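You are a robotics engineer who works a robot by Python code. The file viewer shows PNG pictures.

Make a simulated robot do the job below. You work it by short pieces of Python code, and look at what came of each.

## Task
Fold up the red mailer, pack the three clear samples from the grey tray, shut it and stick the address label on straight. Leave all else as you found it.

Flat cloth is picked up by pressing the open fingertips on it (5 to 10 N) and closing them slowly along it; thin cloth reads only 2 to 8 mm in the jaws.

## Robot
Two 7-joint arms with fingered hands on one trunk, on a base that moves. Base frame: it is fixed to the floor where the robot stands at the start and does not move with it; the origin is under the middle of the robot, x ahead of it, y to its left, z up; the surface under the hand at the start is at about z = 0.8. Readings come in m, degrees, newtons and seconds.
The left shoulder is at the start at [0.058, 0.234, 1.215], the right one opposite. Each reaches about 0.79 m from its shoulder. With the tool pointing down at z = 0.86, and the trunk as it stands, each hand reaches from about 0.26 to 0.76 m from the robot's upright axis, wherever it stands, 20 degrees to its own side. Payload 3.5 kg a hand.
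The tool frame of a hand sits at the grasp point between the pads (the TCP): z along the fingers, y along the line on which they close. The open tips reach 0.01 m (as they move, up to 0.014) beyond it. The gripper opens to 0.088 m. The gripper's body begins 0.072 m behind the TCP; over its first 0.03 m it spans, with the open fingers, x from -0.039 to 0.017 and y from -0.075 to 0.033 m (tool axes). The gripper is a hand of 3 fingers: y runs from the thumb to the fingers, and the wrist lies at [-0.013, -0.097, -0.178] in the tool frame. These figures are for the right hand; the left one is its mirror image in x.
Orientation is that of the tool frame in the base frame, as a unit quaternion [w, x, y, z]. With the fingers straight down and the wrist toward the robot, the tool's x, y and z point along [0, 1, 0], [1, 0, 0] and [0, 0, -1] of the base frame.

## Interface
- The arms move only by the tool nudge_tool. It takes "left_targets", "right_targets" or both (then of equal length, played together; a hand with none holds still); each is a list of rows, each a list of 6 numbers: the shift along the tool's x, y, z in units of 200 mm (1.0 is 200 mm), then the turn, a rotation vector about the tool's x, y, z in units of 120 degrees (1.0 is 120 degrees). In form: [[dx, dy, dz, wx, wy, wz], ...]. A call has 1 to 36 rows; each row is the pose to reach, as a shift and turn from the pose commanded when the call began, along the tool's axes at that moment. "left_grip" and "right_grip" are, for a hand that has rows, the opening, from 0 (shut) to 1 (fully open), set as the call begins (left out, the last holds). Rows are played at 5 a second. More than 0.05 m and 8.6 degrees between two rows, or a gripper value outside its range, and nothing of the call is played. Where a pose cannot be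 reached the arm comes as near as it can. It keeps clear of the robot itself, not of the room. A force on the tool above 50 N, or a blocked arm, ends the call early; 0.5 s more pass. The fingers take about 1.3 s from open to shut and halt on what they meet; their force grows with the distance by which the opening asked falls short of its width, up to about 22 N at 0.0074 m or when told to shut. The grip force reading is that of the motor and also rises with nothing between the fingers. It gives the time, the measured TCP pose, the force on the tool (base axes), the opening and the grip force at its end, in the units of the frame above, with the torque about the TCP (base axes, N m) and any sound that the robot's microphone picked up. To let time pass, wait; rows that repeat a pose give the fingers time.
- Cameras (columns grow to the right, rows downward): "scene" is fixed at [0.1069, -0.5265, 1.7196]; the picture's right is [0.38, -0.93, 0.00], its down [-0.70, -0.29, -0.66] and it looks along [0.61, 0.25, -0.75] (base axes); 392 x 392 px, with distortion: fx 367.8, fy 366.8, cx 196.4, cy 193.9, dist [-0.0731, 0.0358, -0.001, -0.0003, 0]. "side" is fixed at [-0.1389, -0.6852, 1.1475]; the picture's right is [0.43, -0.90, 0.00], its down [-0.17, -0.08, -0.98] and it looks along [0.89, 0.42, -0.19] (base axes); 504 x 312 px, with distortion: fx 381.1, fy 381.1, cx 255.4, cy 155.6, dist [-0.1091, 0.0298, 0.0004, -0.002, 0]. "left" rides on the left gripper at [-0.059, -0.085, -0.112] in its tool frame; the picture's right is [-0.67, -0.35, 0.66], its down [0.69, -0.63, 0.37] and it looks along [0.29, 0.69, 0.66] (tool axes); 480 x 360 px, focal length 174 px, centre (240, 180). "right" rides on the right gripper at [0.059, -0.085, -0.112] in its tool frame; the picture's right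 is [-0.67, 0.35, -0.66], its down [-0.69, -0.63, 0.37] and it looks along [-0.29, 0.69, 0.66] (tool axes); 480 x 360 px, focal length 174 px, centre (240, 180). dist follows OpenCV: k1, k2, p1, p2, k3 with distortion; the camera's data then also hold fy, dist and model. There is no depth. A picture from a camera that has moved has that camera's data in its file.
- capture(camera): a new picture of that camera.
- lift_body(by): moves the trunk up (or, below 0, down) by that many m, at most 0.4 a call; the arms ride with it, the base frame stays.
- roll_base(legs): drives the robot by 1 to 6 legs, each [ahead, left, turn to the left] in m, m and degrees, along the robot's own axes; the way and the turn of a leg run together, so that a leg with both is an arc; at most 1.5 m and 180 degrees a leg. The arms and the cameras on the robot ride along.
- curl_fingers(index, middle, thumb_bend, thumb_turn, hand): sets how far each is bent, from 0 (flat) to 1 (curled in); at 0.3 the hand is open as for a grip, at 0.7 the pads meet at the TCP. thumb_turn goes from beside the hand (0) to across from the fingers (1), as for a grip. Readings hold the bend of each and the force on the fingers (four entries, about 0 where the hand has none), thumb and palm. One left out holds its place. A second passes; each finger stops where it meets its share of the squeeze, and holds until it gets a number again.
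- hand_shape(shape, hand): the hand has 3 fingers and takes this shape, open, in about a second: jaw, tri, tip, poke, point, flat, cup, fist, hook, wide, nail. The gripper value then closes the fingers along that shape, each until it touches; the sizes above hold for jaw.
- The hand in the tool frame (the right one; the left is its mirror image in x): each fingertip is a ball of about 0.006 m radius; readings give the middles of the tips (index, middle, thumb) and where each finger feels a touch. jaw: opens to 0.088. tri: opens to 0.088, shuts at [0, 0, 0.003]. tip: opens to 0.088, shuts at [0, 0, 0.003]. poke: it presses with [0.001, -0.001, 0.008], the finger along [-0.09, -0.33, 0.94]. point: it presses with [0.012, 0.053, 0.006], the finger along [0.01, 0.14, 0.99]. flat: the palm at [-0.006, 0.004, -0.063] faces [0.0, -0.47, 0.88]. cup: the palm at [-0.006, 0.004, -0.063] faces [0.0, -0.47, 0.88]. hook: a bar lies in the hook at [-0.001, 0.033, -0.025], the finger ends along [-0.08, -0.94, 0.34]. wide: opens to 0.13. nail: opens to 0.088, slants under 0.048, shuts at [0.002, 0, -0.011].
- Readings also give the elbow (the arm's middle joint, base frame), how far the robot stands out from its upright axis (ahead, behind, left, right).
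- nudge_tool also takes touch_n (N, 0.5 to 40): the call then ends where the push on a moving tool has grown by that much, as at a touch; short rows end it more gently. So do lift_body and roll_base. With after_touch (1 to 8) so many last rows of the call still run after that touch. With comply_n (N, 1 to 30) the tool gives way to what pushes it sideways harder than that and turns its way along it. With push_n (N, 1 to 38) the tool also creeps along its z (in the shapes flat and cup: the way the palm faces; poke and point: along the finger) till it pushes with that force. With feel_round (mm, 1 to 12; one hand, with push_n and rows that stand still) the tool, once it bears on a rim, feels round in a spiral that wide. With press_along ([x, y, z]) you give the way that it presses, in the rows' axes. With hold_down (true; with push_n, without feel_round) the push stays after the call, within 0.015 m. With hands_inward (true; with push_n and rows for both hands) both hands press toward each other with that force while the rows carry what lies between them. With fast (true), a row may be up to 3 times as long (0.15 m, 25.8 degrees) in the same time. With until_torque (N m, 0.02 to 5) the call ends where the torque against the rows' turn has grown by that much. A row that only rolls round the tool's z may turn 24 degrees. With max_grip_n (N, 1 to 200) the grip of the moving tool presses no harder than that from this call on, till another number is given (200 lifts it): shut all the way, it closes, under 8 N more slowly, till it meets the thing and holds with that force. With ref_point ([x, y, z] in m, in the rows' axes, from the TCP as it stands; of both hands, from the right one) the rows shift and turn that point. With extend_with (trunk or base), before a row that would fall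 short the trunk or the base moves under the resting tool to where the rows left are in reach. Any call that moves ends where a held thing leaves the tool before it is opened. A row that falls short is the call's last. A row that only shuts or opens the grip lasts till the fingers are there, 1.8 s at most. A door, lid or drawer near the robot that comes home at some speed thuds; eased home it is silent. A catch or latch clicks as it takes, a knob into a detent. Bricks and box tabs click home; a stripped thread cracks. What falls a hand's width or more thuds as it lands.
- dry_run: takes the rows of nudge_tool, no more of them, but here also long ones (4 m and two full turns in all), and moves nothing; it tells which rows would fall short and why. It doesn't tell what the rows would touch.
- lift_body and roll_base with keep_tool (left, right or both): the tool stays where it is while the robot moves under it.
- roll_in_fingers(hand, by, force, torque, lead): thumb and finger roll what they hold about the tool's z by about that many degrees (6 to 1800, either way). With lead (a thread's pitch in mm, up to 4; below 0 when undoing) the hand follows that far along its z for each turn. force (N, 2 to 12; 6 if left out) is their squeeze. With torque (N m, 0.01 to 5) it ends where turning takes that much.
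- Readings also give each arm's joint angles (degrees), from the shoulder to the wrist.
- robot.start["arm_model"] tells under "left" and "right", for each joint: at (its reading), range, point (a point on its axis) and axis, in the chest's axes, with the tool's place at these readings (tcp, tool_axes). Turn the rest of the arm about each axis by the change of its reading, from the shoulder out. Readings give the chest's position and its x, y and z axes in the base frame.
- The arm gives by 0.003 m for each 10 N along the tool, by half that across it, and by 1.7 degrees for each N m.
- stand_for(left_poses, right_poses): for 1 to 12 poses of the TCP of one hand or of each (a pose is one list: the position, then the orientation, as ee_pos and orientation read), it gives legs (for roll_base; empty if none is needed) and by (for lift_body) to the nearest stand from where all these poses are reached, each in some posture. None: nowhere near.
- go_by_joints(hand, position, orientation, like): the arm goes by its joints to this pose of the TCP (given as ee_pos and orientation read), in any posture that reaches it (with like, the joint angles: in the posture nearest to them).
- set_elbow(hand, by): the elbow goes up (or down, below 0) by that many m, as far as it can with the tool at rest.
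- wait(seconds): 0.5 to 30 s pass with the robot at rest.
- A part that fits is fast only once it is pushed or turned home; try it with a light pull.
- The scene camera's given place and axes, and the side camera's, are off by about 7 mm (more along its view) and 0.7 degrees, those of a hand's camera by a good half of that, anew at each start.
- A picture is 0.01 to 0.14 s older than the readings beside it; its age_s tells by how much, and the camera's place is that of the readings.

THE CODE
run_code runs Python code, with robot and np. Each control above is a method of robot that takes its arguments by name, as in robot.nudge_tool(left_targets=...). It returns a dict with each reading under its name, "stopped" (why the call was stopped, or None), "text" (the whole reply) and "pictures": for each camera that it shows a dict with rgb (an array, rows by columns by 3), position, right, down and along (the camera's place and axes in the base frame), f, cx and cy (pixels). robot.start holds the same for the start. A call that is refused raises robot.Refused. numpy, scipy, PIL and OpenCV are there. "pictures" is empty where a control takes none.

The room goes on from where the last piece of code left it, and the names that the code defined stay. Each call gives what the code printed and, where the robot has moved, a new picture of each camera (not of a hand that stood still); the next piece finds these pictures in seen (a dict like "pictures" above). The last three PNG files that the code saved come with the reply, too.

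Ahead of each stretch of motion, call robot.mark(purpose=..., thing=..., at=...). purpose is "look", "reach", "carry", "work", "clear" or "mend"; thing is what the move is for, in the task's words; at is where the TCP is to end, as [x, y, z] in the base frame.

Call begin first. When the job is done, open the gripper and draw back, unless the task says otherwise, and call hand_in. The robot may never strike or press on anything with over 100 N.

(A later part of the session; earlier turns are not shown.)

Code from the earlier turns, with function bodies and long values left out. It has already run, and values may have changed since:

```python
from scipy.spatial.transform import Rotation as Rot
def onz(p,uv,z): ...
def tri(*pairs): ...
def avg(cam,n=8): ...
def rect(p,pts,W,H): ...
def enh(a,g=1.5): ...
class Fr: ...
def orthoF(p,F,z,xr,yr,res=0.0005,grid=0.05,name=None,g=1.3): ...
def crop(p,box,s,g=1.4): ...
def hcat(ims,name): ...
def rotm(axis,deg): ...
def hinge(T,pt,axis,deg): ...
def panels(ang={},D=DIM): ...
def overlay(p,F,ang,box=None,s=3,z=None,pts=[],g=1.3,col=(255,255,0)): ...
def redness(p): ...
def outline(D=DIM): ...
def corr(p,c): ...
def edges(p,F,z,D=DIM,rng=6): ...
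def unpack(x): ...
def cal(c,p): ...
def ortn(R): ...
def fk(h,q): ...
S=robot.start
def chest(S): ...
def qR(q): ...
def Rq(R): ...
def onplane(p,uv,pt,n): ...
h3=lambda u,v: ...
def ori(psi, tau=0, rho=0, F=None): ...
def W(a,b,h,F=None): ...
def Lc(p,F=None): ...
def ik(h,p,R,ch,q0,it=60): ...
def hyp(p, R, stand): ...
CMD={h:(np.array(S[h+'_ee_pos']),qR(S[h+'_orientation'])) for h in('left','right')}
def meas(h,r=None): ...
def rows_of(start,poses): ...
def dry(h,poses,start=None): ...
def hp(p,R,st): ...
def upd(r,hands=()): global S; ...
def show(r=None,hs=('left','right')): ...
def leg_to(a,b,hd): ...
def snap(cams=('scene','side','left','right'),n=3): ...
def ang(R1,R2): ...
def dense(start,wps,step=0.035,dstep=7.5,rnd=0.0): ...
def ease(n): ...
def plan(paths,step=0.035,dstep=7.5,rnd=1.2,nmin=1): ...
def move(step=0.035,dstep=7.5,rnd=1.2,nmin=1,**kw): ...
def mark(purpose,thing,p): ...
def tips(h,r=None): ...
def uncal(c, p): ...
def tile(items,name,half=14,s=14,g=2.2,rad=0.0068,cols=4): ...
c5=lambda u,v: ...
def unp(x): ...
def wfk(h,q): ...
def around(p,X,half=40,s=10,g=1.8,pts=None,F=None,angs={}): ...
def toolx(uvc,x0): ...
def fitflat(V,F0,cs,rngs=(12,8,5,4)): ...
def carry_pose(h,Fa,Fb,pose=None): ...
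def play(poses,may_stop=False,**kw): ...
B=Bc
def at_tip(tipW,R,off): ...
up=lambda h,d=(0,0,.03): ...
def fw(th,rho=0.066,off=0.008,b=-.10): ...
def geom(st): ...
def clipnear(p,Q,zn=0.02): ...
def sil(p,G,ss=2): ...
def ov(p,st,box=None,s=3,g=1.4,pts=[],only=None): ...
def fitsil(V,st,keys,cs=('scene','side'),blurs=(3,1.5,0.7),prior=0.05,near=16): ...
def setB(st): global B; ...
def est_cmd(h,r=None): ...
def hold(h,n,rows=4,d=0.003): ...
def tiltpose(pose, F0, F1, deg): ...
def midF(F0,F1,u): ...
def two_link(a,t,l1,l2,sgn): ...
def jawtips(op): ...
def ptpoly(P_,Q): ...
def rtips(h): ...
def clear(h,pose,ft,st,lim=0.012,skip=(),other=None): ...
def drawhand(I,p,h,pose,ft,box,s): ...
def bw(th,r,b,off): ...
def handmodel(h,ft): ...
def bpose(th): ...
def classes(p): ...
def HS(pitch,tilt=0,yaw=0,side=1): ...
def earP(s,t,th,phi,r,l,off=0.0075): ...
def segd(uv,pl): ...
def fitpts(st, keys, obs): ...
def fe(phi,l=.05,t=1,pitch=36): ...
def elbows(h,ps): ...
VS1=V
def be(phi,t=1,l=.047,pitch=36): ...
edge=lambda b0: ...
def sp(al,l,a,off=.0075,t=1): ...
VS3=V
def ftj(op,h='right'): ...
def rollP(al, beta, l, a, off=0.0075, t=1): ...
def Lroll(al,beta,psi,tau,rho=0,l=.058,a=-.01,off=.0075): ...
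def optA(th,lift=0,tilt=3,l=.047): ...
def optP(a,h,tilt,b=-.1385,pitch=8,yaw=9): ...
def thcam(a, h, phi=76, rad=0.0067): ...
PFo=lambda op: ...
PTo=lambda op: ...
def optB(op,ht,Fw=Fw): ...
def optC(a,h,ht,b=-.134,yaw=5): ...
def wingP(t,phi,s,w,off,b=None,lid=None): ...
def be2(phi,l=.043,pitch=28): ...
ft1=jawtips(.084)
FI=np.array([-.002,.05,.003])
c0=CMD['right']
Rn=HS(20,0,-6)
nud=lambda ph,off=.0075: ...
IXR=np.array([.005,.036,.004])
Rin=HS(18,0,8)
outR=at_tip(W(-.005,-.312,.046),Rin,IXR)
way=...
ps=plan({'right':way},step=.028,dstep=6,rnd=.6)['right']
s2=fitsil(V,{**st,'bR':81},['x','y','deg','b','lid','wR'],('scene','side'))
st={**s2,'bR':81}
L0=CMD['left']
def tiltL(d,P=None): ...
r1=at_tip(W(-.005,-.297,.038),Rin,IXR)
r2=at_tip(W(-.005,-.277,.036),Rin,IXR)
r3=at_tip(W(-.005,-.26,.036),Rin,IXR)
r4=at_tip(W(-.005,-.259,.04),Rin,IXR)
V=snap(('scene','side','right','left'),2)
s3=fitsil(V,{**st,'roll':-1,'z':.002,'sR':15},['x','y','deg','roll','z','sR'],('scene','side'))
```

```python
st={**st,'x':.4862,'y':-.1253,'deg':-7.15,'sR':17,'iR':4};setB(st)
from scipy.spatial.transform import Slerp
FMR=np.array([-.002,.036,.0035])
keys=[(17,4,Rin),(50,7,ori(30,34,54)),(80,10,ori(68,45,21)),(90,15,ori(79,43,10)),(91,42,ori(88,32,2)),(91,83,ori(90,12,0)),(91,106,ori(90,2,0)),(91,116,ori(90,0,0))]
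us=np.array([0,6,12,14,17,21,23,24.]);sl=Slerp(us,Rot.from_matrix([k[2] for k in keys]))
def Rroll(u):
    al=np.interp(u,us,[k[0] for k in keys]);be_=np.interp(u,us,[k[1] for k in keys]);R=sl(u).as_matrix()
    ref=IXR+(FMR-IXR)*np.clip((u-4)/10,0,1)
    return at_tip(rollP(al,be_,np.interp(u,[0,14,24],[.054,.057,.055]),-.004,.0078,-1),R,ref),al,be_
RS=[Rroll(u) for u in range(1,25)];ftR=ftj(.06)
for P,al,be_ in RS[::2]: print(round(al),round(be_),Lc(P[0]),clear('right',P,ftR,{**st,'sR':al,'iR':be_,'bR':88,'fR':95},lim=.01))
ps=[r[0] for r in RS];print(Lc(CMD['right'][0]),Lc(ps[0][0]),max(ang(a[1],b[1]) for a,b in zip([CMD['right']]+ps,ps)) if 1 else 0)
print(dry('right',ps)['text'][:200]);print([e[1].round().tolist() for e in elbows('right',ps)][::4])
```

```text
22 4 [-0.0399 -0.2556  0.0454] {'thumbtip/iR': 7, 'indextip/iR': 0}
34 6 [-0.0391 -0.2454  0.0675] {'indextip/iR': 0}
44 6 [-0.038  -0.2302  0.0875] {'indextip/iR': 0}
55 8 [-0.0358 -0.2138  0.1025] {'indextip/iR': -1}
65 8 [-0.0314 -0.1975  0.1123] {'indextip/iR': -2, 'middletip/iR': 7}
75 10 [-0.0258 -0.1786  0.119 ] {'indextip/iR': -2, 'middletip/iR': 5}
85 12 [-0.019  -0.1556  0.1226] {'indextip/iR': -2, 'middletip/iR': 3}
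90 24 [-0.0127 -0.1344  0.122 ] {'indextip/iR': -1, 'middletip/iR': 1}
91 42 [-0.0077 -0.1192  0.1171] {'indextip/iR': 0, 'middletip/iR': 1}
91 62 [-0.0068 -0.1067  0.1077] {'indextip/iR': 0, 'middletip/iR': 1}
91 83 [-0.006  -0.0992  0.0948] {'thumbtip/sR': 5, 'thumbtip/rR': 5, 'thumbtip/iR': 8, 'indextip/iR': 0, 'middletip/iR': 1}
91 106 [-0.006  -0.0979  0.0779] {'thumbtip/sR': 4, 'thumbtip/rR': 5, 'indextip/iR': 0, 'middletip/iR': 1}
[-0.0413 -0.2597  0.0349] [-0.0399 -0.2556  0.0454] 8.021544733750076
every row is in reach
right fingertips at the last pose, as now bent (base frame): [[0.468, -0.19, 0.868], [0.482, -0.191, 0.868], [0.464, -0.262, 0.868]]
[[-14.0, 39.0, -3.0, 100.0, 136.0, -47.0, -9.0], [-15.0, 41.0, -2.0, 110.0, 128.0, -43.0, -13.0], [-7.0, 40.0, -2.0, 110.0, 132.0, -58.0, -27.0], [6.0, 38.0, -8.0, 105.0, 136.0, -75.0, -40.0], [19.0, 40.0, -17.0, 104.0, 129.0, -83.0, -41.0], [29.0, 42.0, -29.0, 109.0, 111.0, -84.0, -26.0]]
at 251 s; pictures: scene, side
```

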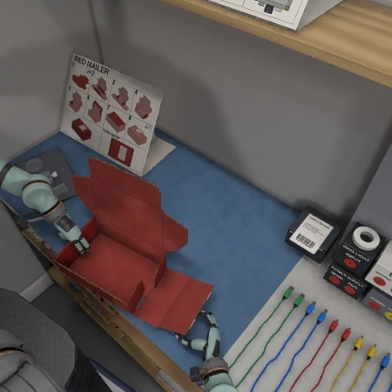

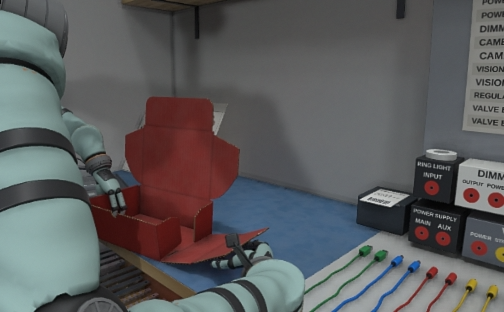

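```python
mark('work','raise the right side wall of the red mailer and roll its inner wall over the ears',ps[-1][0])
play({'right':ps[:18]},may_stop=True);show()
V=snap(('scene','side','right','left'),2)
s3=fitsil(V,{**st,'sR':91,'iR':52,'bR':90},['x','y','deg','b','sR','iR'],('scene','side'))
hcat([ov(V['scene'],s3,(30,150,230,350),4.5,pts=tips('right')),ov(V['right'],s3,None,2,pts=tips('right'))],'a.png')
hcat([crop(V['left'],(120,20,320,180),5,2),ov(V['side'],s3,(60,80,320,312),3.5)],'b.png')
```

```text
t 255.2 stopped None
  >> left_touch: [[-0.0049, 0.0151, 0.0034], [0.0093, 0.0146, 0.0011], [-0.0013, 0.0061, 0.0005]]
  >> right_touch: [[0.0091, 0.0388, 0.0091], [-0.007, 0.035, 0.0102], -]
  >> right joints allow a turn about the tool's z of: [130.0, -210.0]
  left [-0.0015  0.1291  0.0163] cmd [-0.0017  0.1293  0.0088] F [ 2.3  3.7 23.1] op 0.0126 ff [7.3, 3.2, 0.0, 0.0, 10.5, 20.7] q [68, 59, -95, 107, -89, 31, 128]
  right [-0.0057 -0.1153  0.1119] cmd [-0.0073 -0.1124  0.113 ] F [-1.4 -2.   1.8] op 0.0597 ff [1.2, 0.8, 0.0, 0.1, 0.0, 0.0] q [22, 41, -20, 106, 124, -82, -38]
cost 17.1 {'x': 0.4857, 'y': -0.1255, 'deg': -7.9, 'b': 85.0, 'sR': 91.0, 'iR': 52.0} room [-0.1159  0.0335]
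at 255 s; pictures: scene, right, side, a.png, b.png
```

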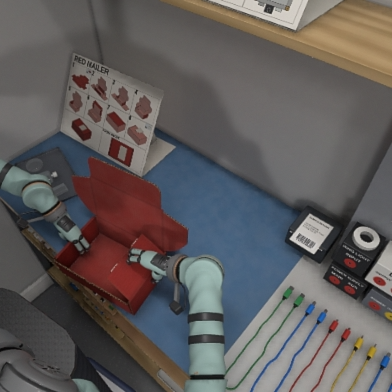

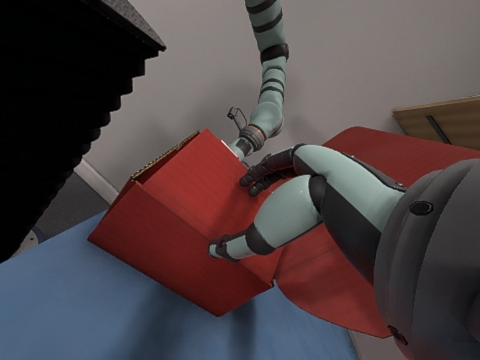

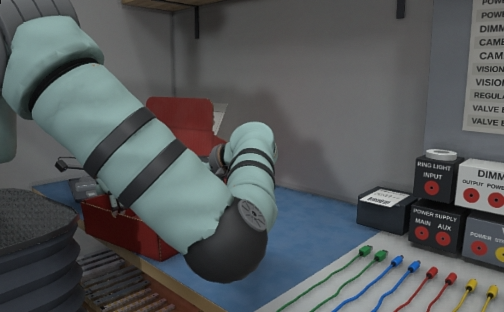

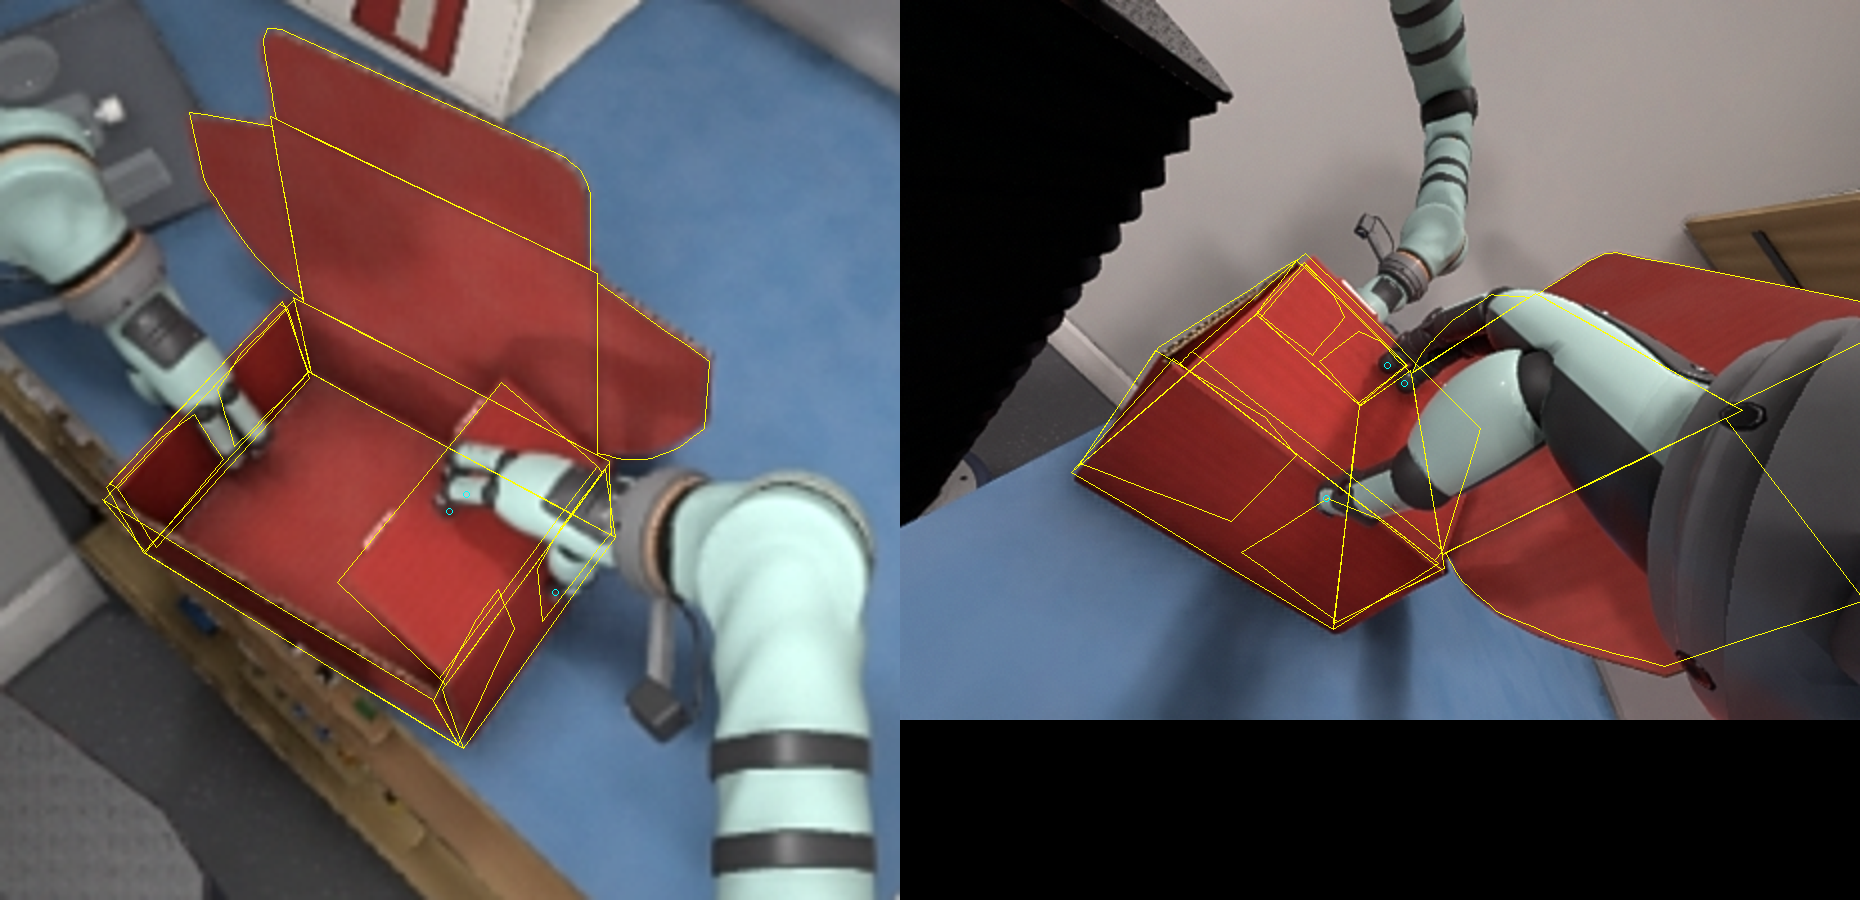

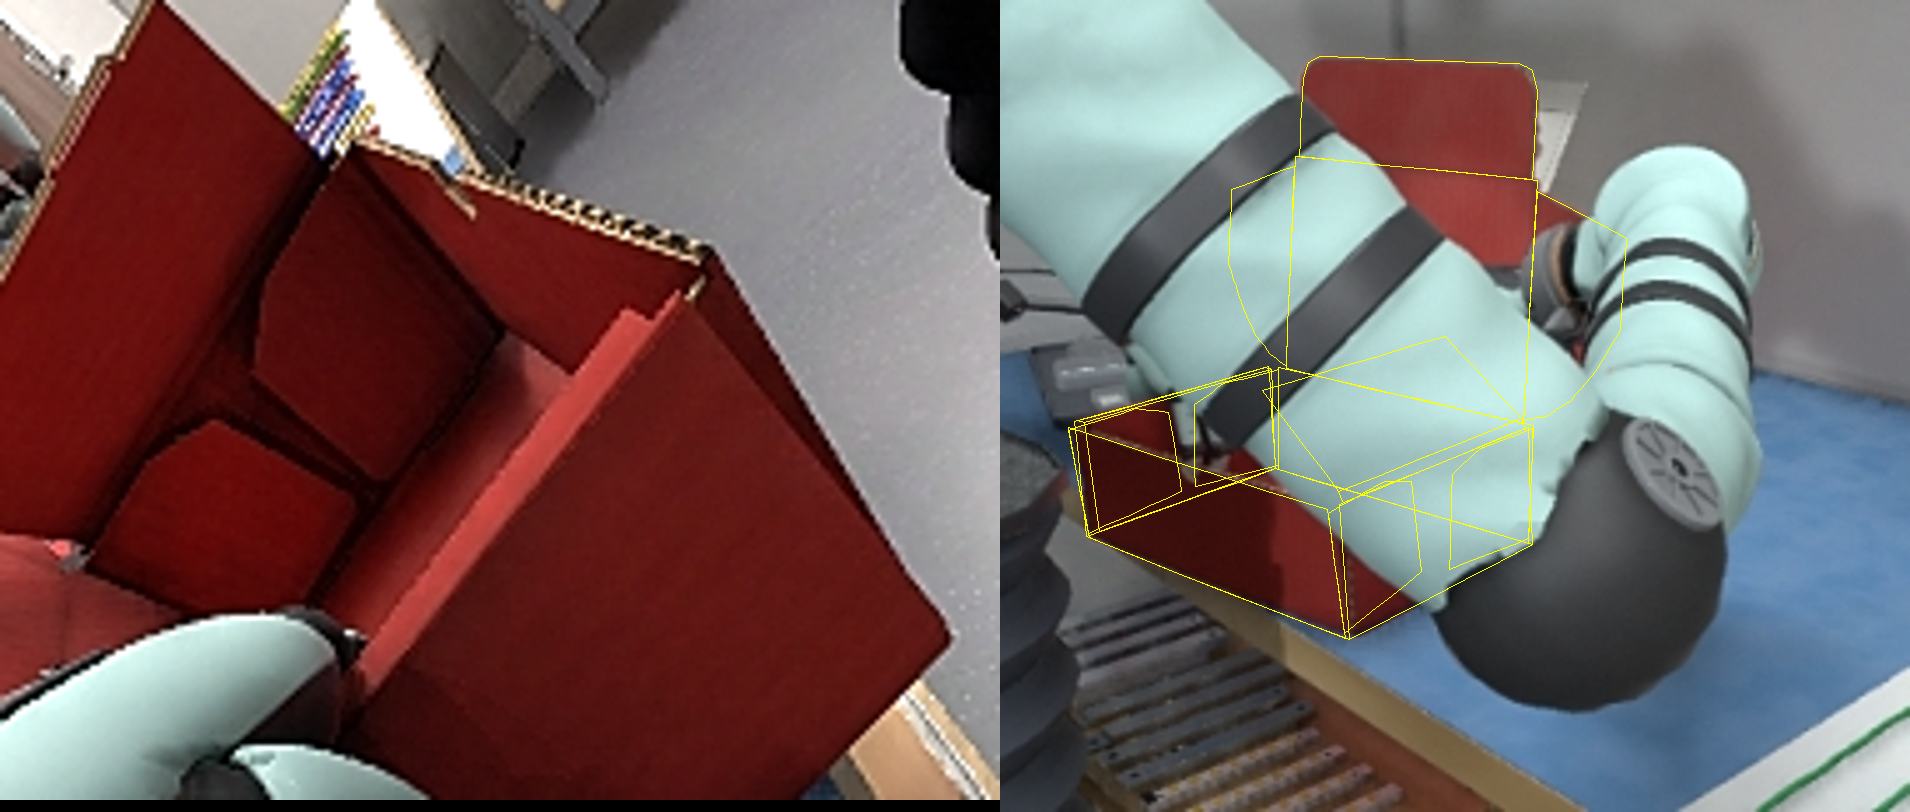

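```python
Rr_=ori(90,0,0);aR=-.004
play({'right':ps[18:]+[(W(aR,-.105,.057),Rr_),(W(aR,-.110,.047),Rr_),(W(aR,-.115,.041),Rr_)]},may_stop=True);show(hs=('right',))
mark('work','press the right inner wall of the red mailer against the ears',W(aR,-.128,.031))
play({'right':[(W(aR,b,h),Rr_) for b,h in[(-.119,.038),(-.122,.035),(-.124,.033),(-.126,.032),(-.127,.031),(-.127,.031),(-.127,.031)]]},may_stop=True,right_grip=0.0,max_grip_n=200);show();print(S['right_fingertips'],S['right_gripper_force'])
V=snap(('scene','side','right','left'),2)
s3=fitsil(V,{**st,'sR':90,'iR':180,'bR':90,'fR':90},['x','y','deg','b'],('scene','side'))
hcat([ov(V['scene'],s3,(30,150,230,350),4.5,pts=tips('right')),ov(V['right'],s3,None,2,pts=tips('right'))],'a.png')
hcat([crop(V['left'],(120,20,320,180),6,2)],'b.png')
```

```text
t 257.4 stopped None
  >> left_touch: [[-0.0052, 0.0143, 0.0021], [0.0087, 0.0148, 0.002], [-0.001, 0.0063, 0.0009]]
  >> right_touch: [[0.0051, 0.0329, 0.0073], [-0.0106, 0.0329, 0.007], -]
  >> right joints allow a turn about the tool's z of: [130.0, -220.0]
  right [-0.0027 -0.1156  0.0422] cmd [-0.004 -0.115  0.041] F [-0.6  1.4  2.1] op 0.0626 ff [0.9, 1.3, 0.0, 0.0, 0.1, 0.0] q [31, 41, -36, 106, 101, -87, -23]
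t 259.3 stopped None
  >> left_mean force: [1.48, 1.74, 23.41]
  >> left_touch: [[-0.0049, 0.0149, 0.0023], [0.0088, 0.015, 0.0019], [-0.0008, 0.0061, 0.0008]]
  >> right_mean force: [0.01, 1.37, 1.24]
  >> right_touch: [-, [-0.0095, 0.0358, 0.0049], -]
  >> right joints allow a turn about the tool's z of: [130.0, -220.0]
  left [-0.0016  0.1291  0.0163] cmd [-0.0017  0.1293  0.0088] F [ 2.2  2.8 22.9] op 0.0126 ff [7.4, 3.3, 0.0, 0.0, 10.5, 20.6] q [68, 59, -95, 107, -89, 31, 128]
  right [-0.0024 -0.1291  0.0321] cmd [-0.004 -0.127  0.031] F [-0.6  1.8  0.8] op 0.0542 ff [0.3, 1.4, 0.0, 0.1, 0.1, 0.0] q [29, 42, -35, 104, 101, -86, -26]
[[0.0051, 0.0422, 0.0036], [-0.0089, 0.0408, 0.0039], [-0.001, -0.0226, 0.0032]] 0.1
cost 17.6 {'x': 0.4854, 'y': -0.1261, 'deg': -7.6, 'b': 85.0} room [-0.116   0.0328]
at 263 s; pictures: scene, right, side, a.png, b.png
```

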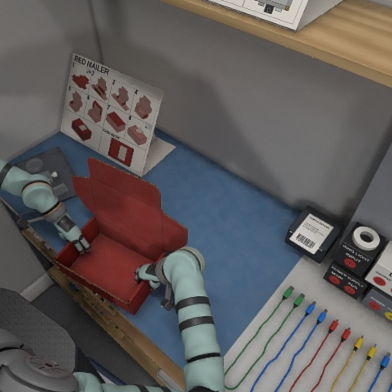

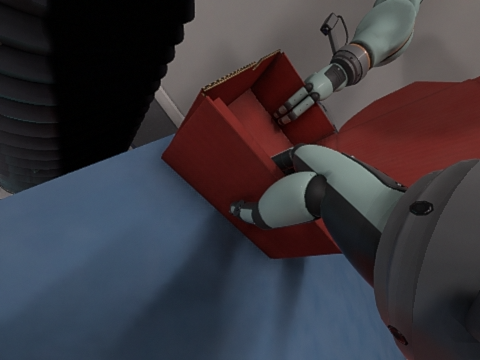

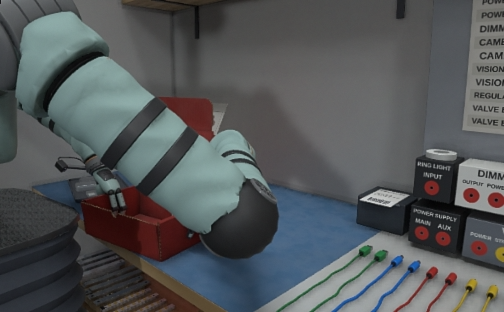

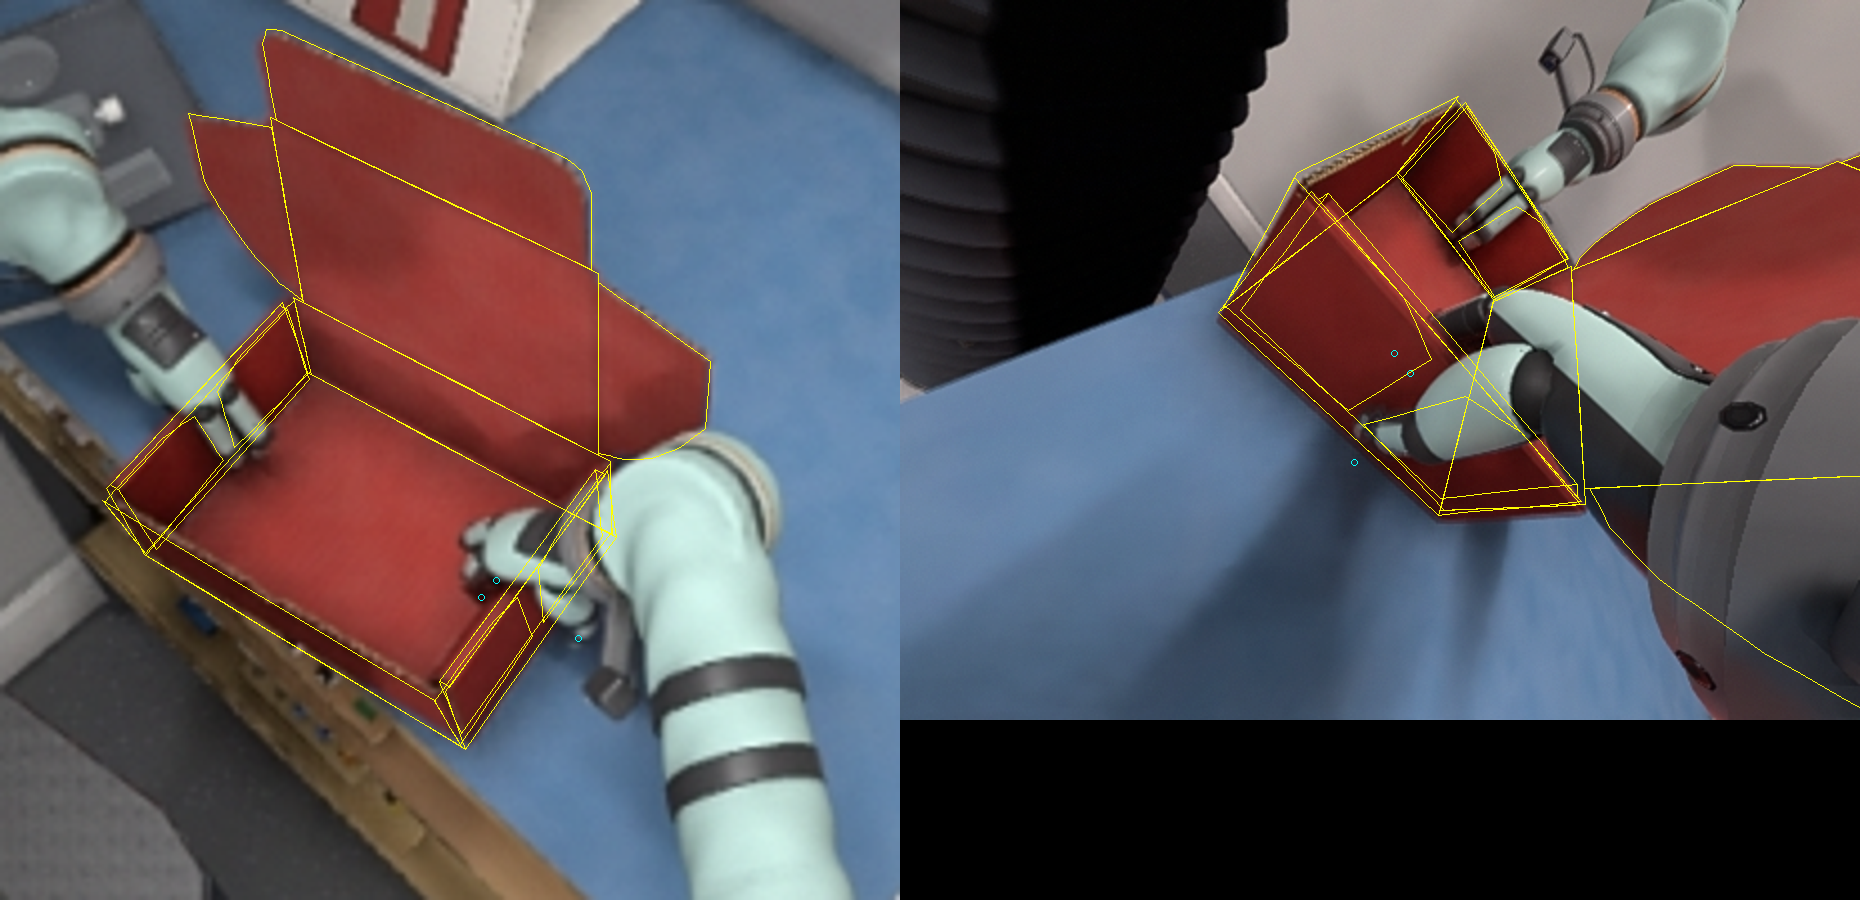

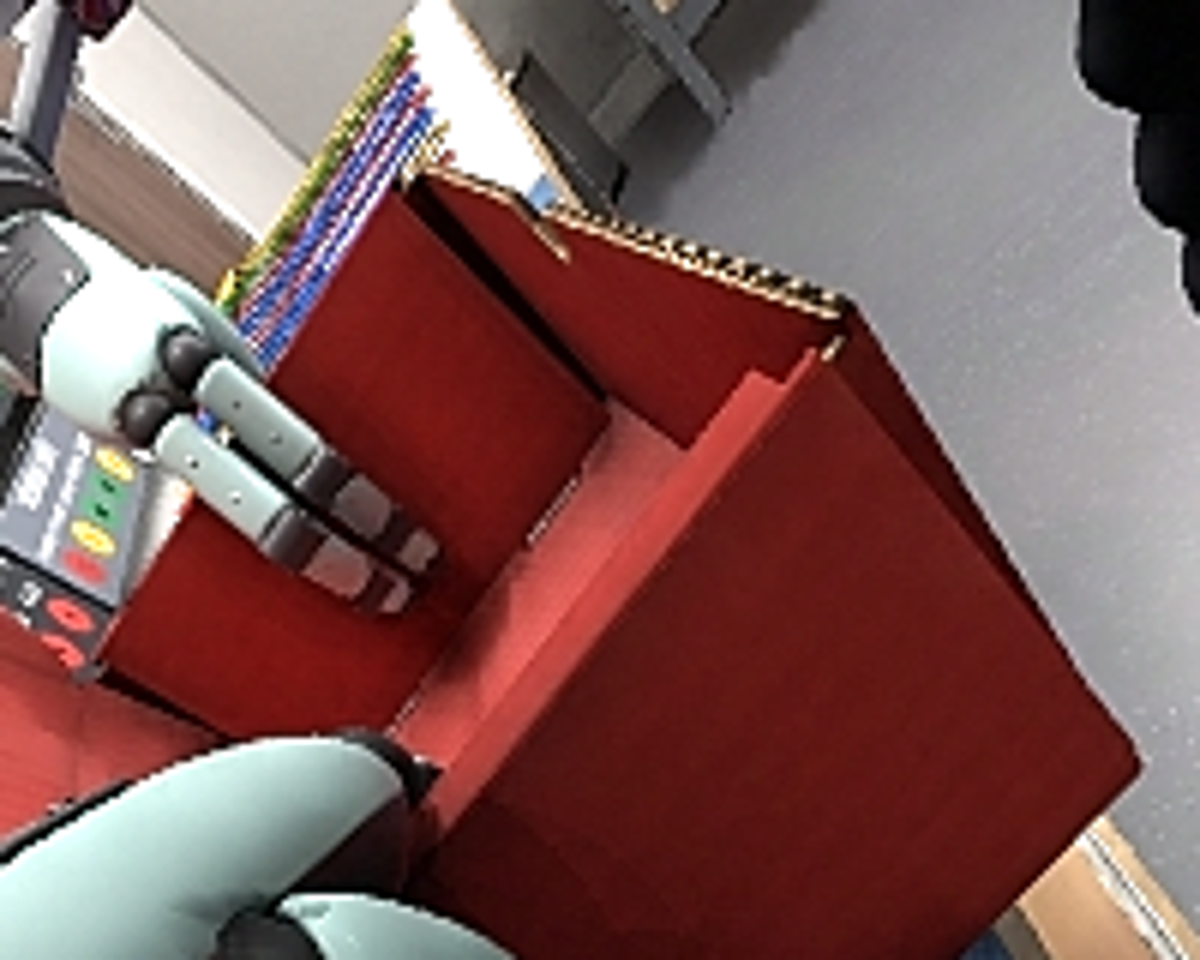

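```python
upd(robot.wait(seconds=.5));show();print(S['right_fingertips'],S['right_gripper_force'])
```

```text
t 264.2 stopped None
  >> left_mean force: [1.86, 4.9, 23.32]
  >> left_touch: [[-0.0055, 0.0152, 0.0026], [0.009, 0.0135, 0.0013], [-0.0006, 0.0055, 0.0009]]
  >> right_mean force: [-1.06, -7.7, 0.34]
  >> right_touch: [[0.0053, 0.026, 0.0047], [-0.0098, 0.0246, 0.0034], [-0.0003, 0.0056, 0.0006]]
  left [-0.0016  0.129   0.0162] cmd [-0.0017  0.1293  0.0088] F [ 0.8  5.  23.2] op 0.0126 ff [6.7, 2.8, 0.1, 0.0, 11.2, 20.6] q [68, 59, -95, 107, -89, 31, 128]
  right [-0.0018 -0.1327  0.0305] cmd [-0.004 -0.127  0.031] F [-0.5 -6.8 -0.7] op 0.0251 ff [5.9, 1.9, 0.0, 0.0, 15.4, 0.0] q [29, 42, -35, 104, 101, -86, -26]
[[0.0051, 0.0283, 0.0038], [-0.0095, 0.0296, 0.0025], [0.0005, 0.0031, -0.0001]] 22.4
at 264 s; pictures: scene, side
```

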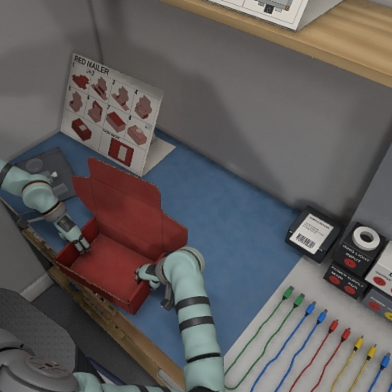

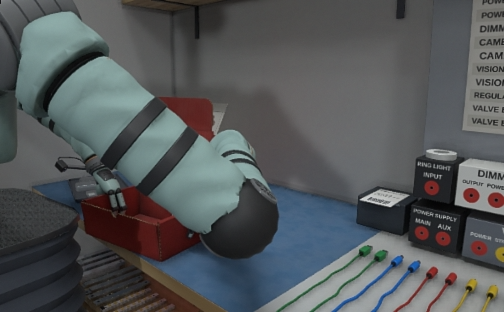

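```python
play({'right':[(W(aR,b,h),Rr_) for b,h in[(-.130,.030),(-.133,.029),(-.134,.029),(-.134,.029)]]},may_stop=True,right_grip=0.0);show();print(S['right_fingertips'],S['right_gripper_force'])
```

```text
t 265.4 stopped None
  >> left_touch: [[-0.005, 0.015, 0.0037], [0.0092, 0.015, 0.0019], [-0.0017, 0.0061, 0.0014]]
  >> right_touch: [[0.0044, 0.0207, 0.0032], [-0.0088, 0.021, 0.0026], [0.0, 0.0122, 0.0]]
  >> right joints allow a turn about the tool's z of: [140.0, -220.0]
  left [-0.0018  0.1291  0.0162] cmd [-0.0017  0.1293  0.0088] F [ 0.8  2.4 24. ] op 0.0126 ff [7.1, 3.0, 0.0, 0.0, 10.9, 20.7] q [68, 59, -95, 107, -89, 31, 128]
  right [-0.0027 -0.1368  0.0307] cmd [-0.004 -0.134  0.029] F [ 1.2 -3.2  2.1] op 0.0108 ff [8.9, 4.7, 0.0, 0.0, 15.7, 0.1] q [28, 43, -34, 104, 102, -86, -27]
[[0.0046, 0.0238, 0.0036], [-0.0087, 0.025, 0.0025], [-0.0002, 0.0082, 0.0003]] 22.5
at 265 s; pictures: scene, right, side
```

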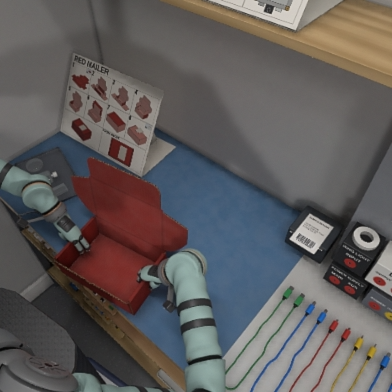

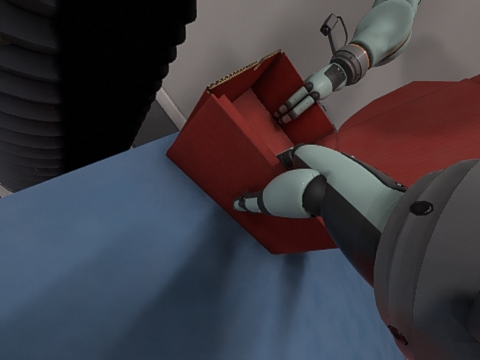

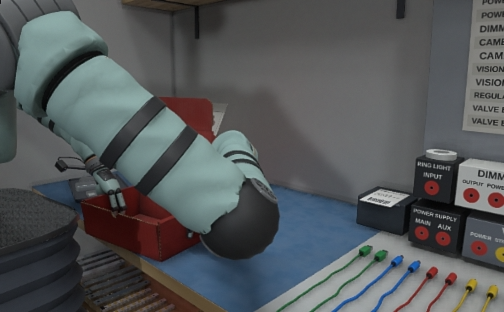

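```python
mark('work','press the right inner wall of the red mailer down till its tabs click',W(aR,-.134,.016))
r=upd(robot.nudge_tool(right_targets=[[0,0,.0005/.2,0,0,0]]*9,push_n=28,right_grip=0.0,max_grip_n=14));CMD['right']=est_cmd('right');show();print(S['right_fingertips'],S['right_gripper_force'])
V=snap(('scene','side','right','left'),2)
hcat([crop(V['left'],(120,20,320,180),5,2),crop(V['right'],(160,30,360,190),5,2)],'b.png')
```

```text
t 267.4 stopped None
  >> left_mean force: [2.83, 2.13, 22.51]
  >> left_touch: [[-0.0056, 0.015, 0.0033], [0.0089, 0.0145, 0.0021], [-0.0006, 0.0058, 0.0015]]
  >> right_mean force: [-0.54, -2.76, 18.83]
  >> right_touch: [[0.0058, 0.0197, 0.0016], [-0.0086, 0.0194, 0.0027], [0.0001, 0.0098, 0.0004]]
  >> right joints allow a turn about the tool's z of: [130.0, -210.0]
  >> heard: click, click
  left [-0.0029  0.1291  0.0172] cmd [-0.0017  0.1293  0.0088] F [ 4.2  2.1 23.2] op 0.0126 ff [7.3, 3.1, 0.0, 0.1, 10.8, 19.9] q [68, 59, -95, 107, -89, 31, 128]
  right [-0.0029 -0.1359  0.0177] cmd [-0.0026 -0.1352  0.0095] F [-1.8 -4.5 27.3] op 0.0117 ff [7.4, 2.3, 0.0, 0.1, 14.5, 13.6] q [28, 41, -35, 102, 101, -85, -30]
[[0.0056, 0.0227, 0.0018], [-0.0084, 0.0238, 0.0024], [0.0, 0.0054, 0.0013]] 14.0
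at 267 s; pictures: scene, right, side, b.png
```

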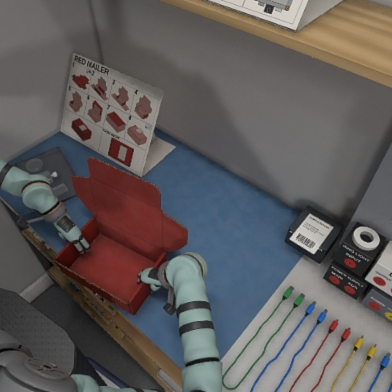

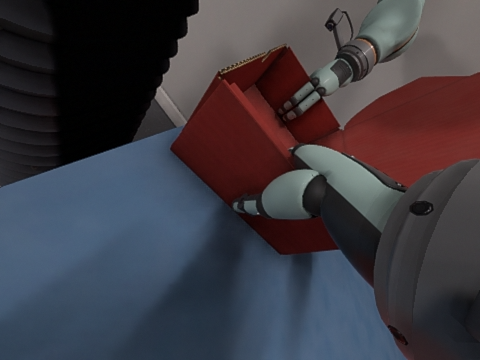

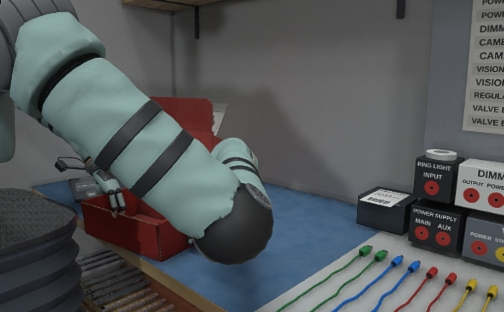

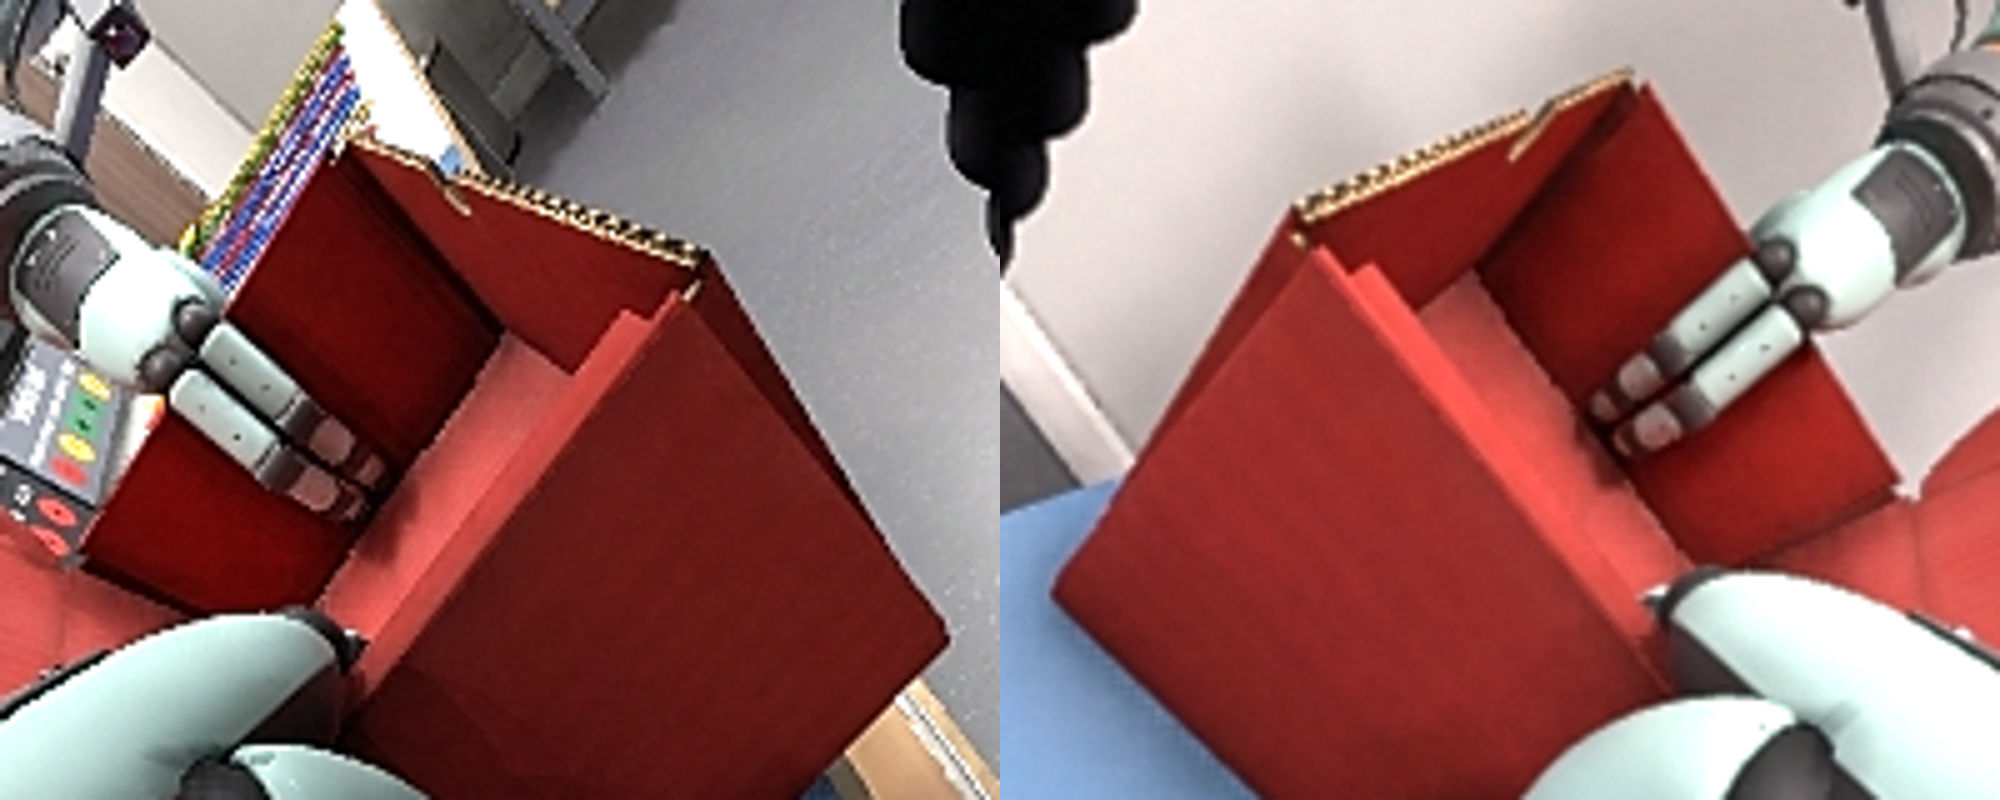

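```python
st={**s3,'sR':90,'iR':180,'fR':90,'bR':90,'sL':90,'iL':180,'fL':90,'bL':90,'f':85};setB(st)
L0=CMD['left'];R0=CMD['right']
dl=Lc(meas('left')[0])[2]-Lc(L0[0])[2];dr=Lc(meas('right')[0])[2]-Lc(R0[0])[2];print(dl,dr)
path=[(0,.5,0),(0,1,.003),(.012,1,.007),(.03,1,.008),(.047,1,.007),(.055,1,.003),(.055,.85,0)]
pl=[(L0[0]+B.v([a,0,u*dl+h]),L0[1]) for a,u,h in path];pr_=[(R0[0]+B.v([a,0,u*dr+h]),R0[1]) for a,u,h in path]
mark('carry','red mailer, further onto the table',pr_[-1][0])
play({'left':pl,'right':pr_},may_stop=True);show()
V=snap(('scene','side'),3)
c=W(.055,0,0);st=fitsil(V,{**st,'x':c[0],'y':c[1]},['x','y','deg','b'],('scene','side'));setB(st)
hcat([ov(V['scene'],st,(0,120,230,350),4),ov(V['side'],st,(60,80,320,312),3.5)],'a.png')
hcat([crop(VS1['left'],(0,90,160,200),7,1.8),crop(V['scene'],(10,140,95,220),10,1.8)],'b.png')
hcat([crop(VS3['left'],(0,15,240,130),8,1.8)],'c.png')
```

```text
0.0084 0.0082
t 269.1 stopped None
  >> left_touch: [[-0.0061, 0.0158, 0.0029], [0.0087, 0.015, 0.0033], [-0.0012, 0.0061, 0.0002]]
  >> right_touch: [[0.0053, 0.02, 0.0019], [-0.0111, 0.0203, 0.0021], [-0.0002, 0.0114, -0.0001]]
  >> left joints allow a turn about the tool's z of: [260.0, -10.0]
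  >> right joints allow a turn about the tool's z of: [140.0, -200.0]
  left [0.0516 0.1305 0.0172] cmd [0.0529 0.1302 0.0159] F [-0.6 -0.2  4.4] op 0.013 ff [6.9, 2.8, 0.1, 0.1, 8.2, 7.5] q [68, 54, -90, 94, -79, 39, 113]
  right [ 0.0547 -0.1353  0.0182] cmd [ 0.0542 -0.1343  0.0165] F [-1.2 -0.8  9.9] op 0.0122 ff [7.8, 2.6, 0.0, 0.0, 11.5, 5.8] q [36, 38, -35, 89, 105, -87, -34]
cost 2.9 {'x': 0.5407, 'y': -0.132, 'deg': -7.4, 'b': 85.6} room [-0.0611  0.042 ]
at 269 s; pictures: scene, right, left, side, a.png, b.png, c.png
```

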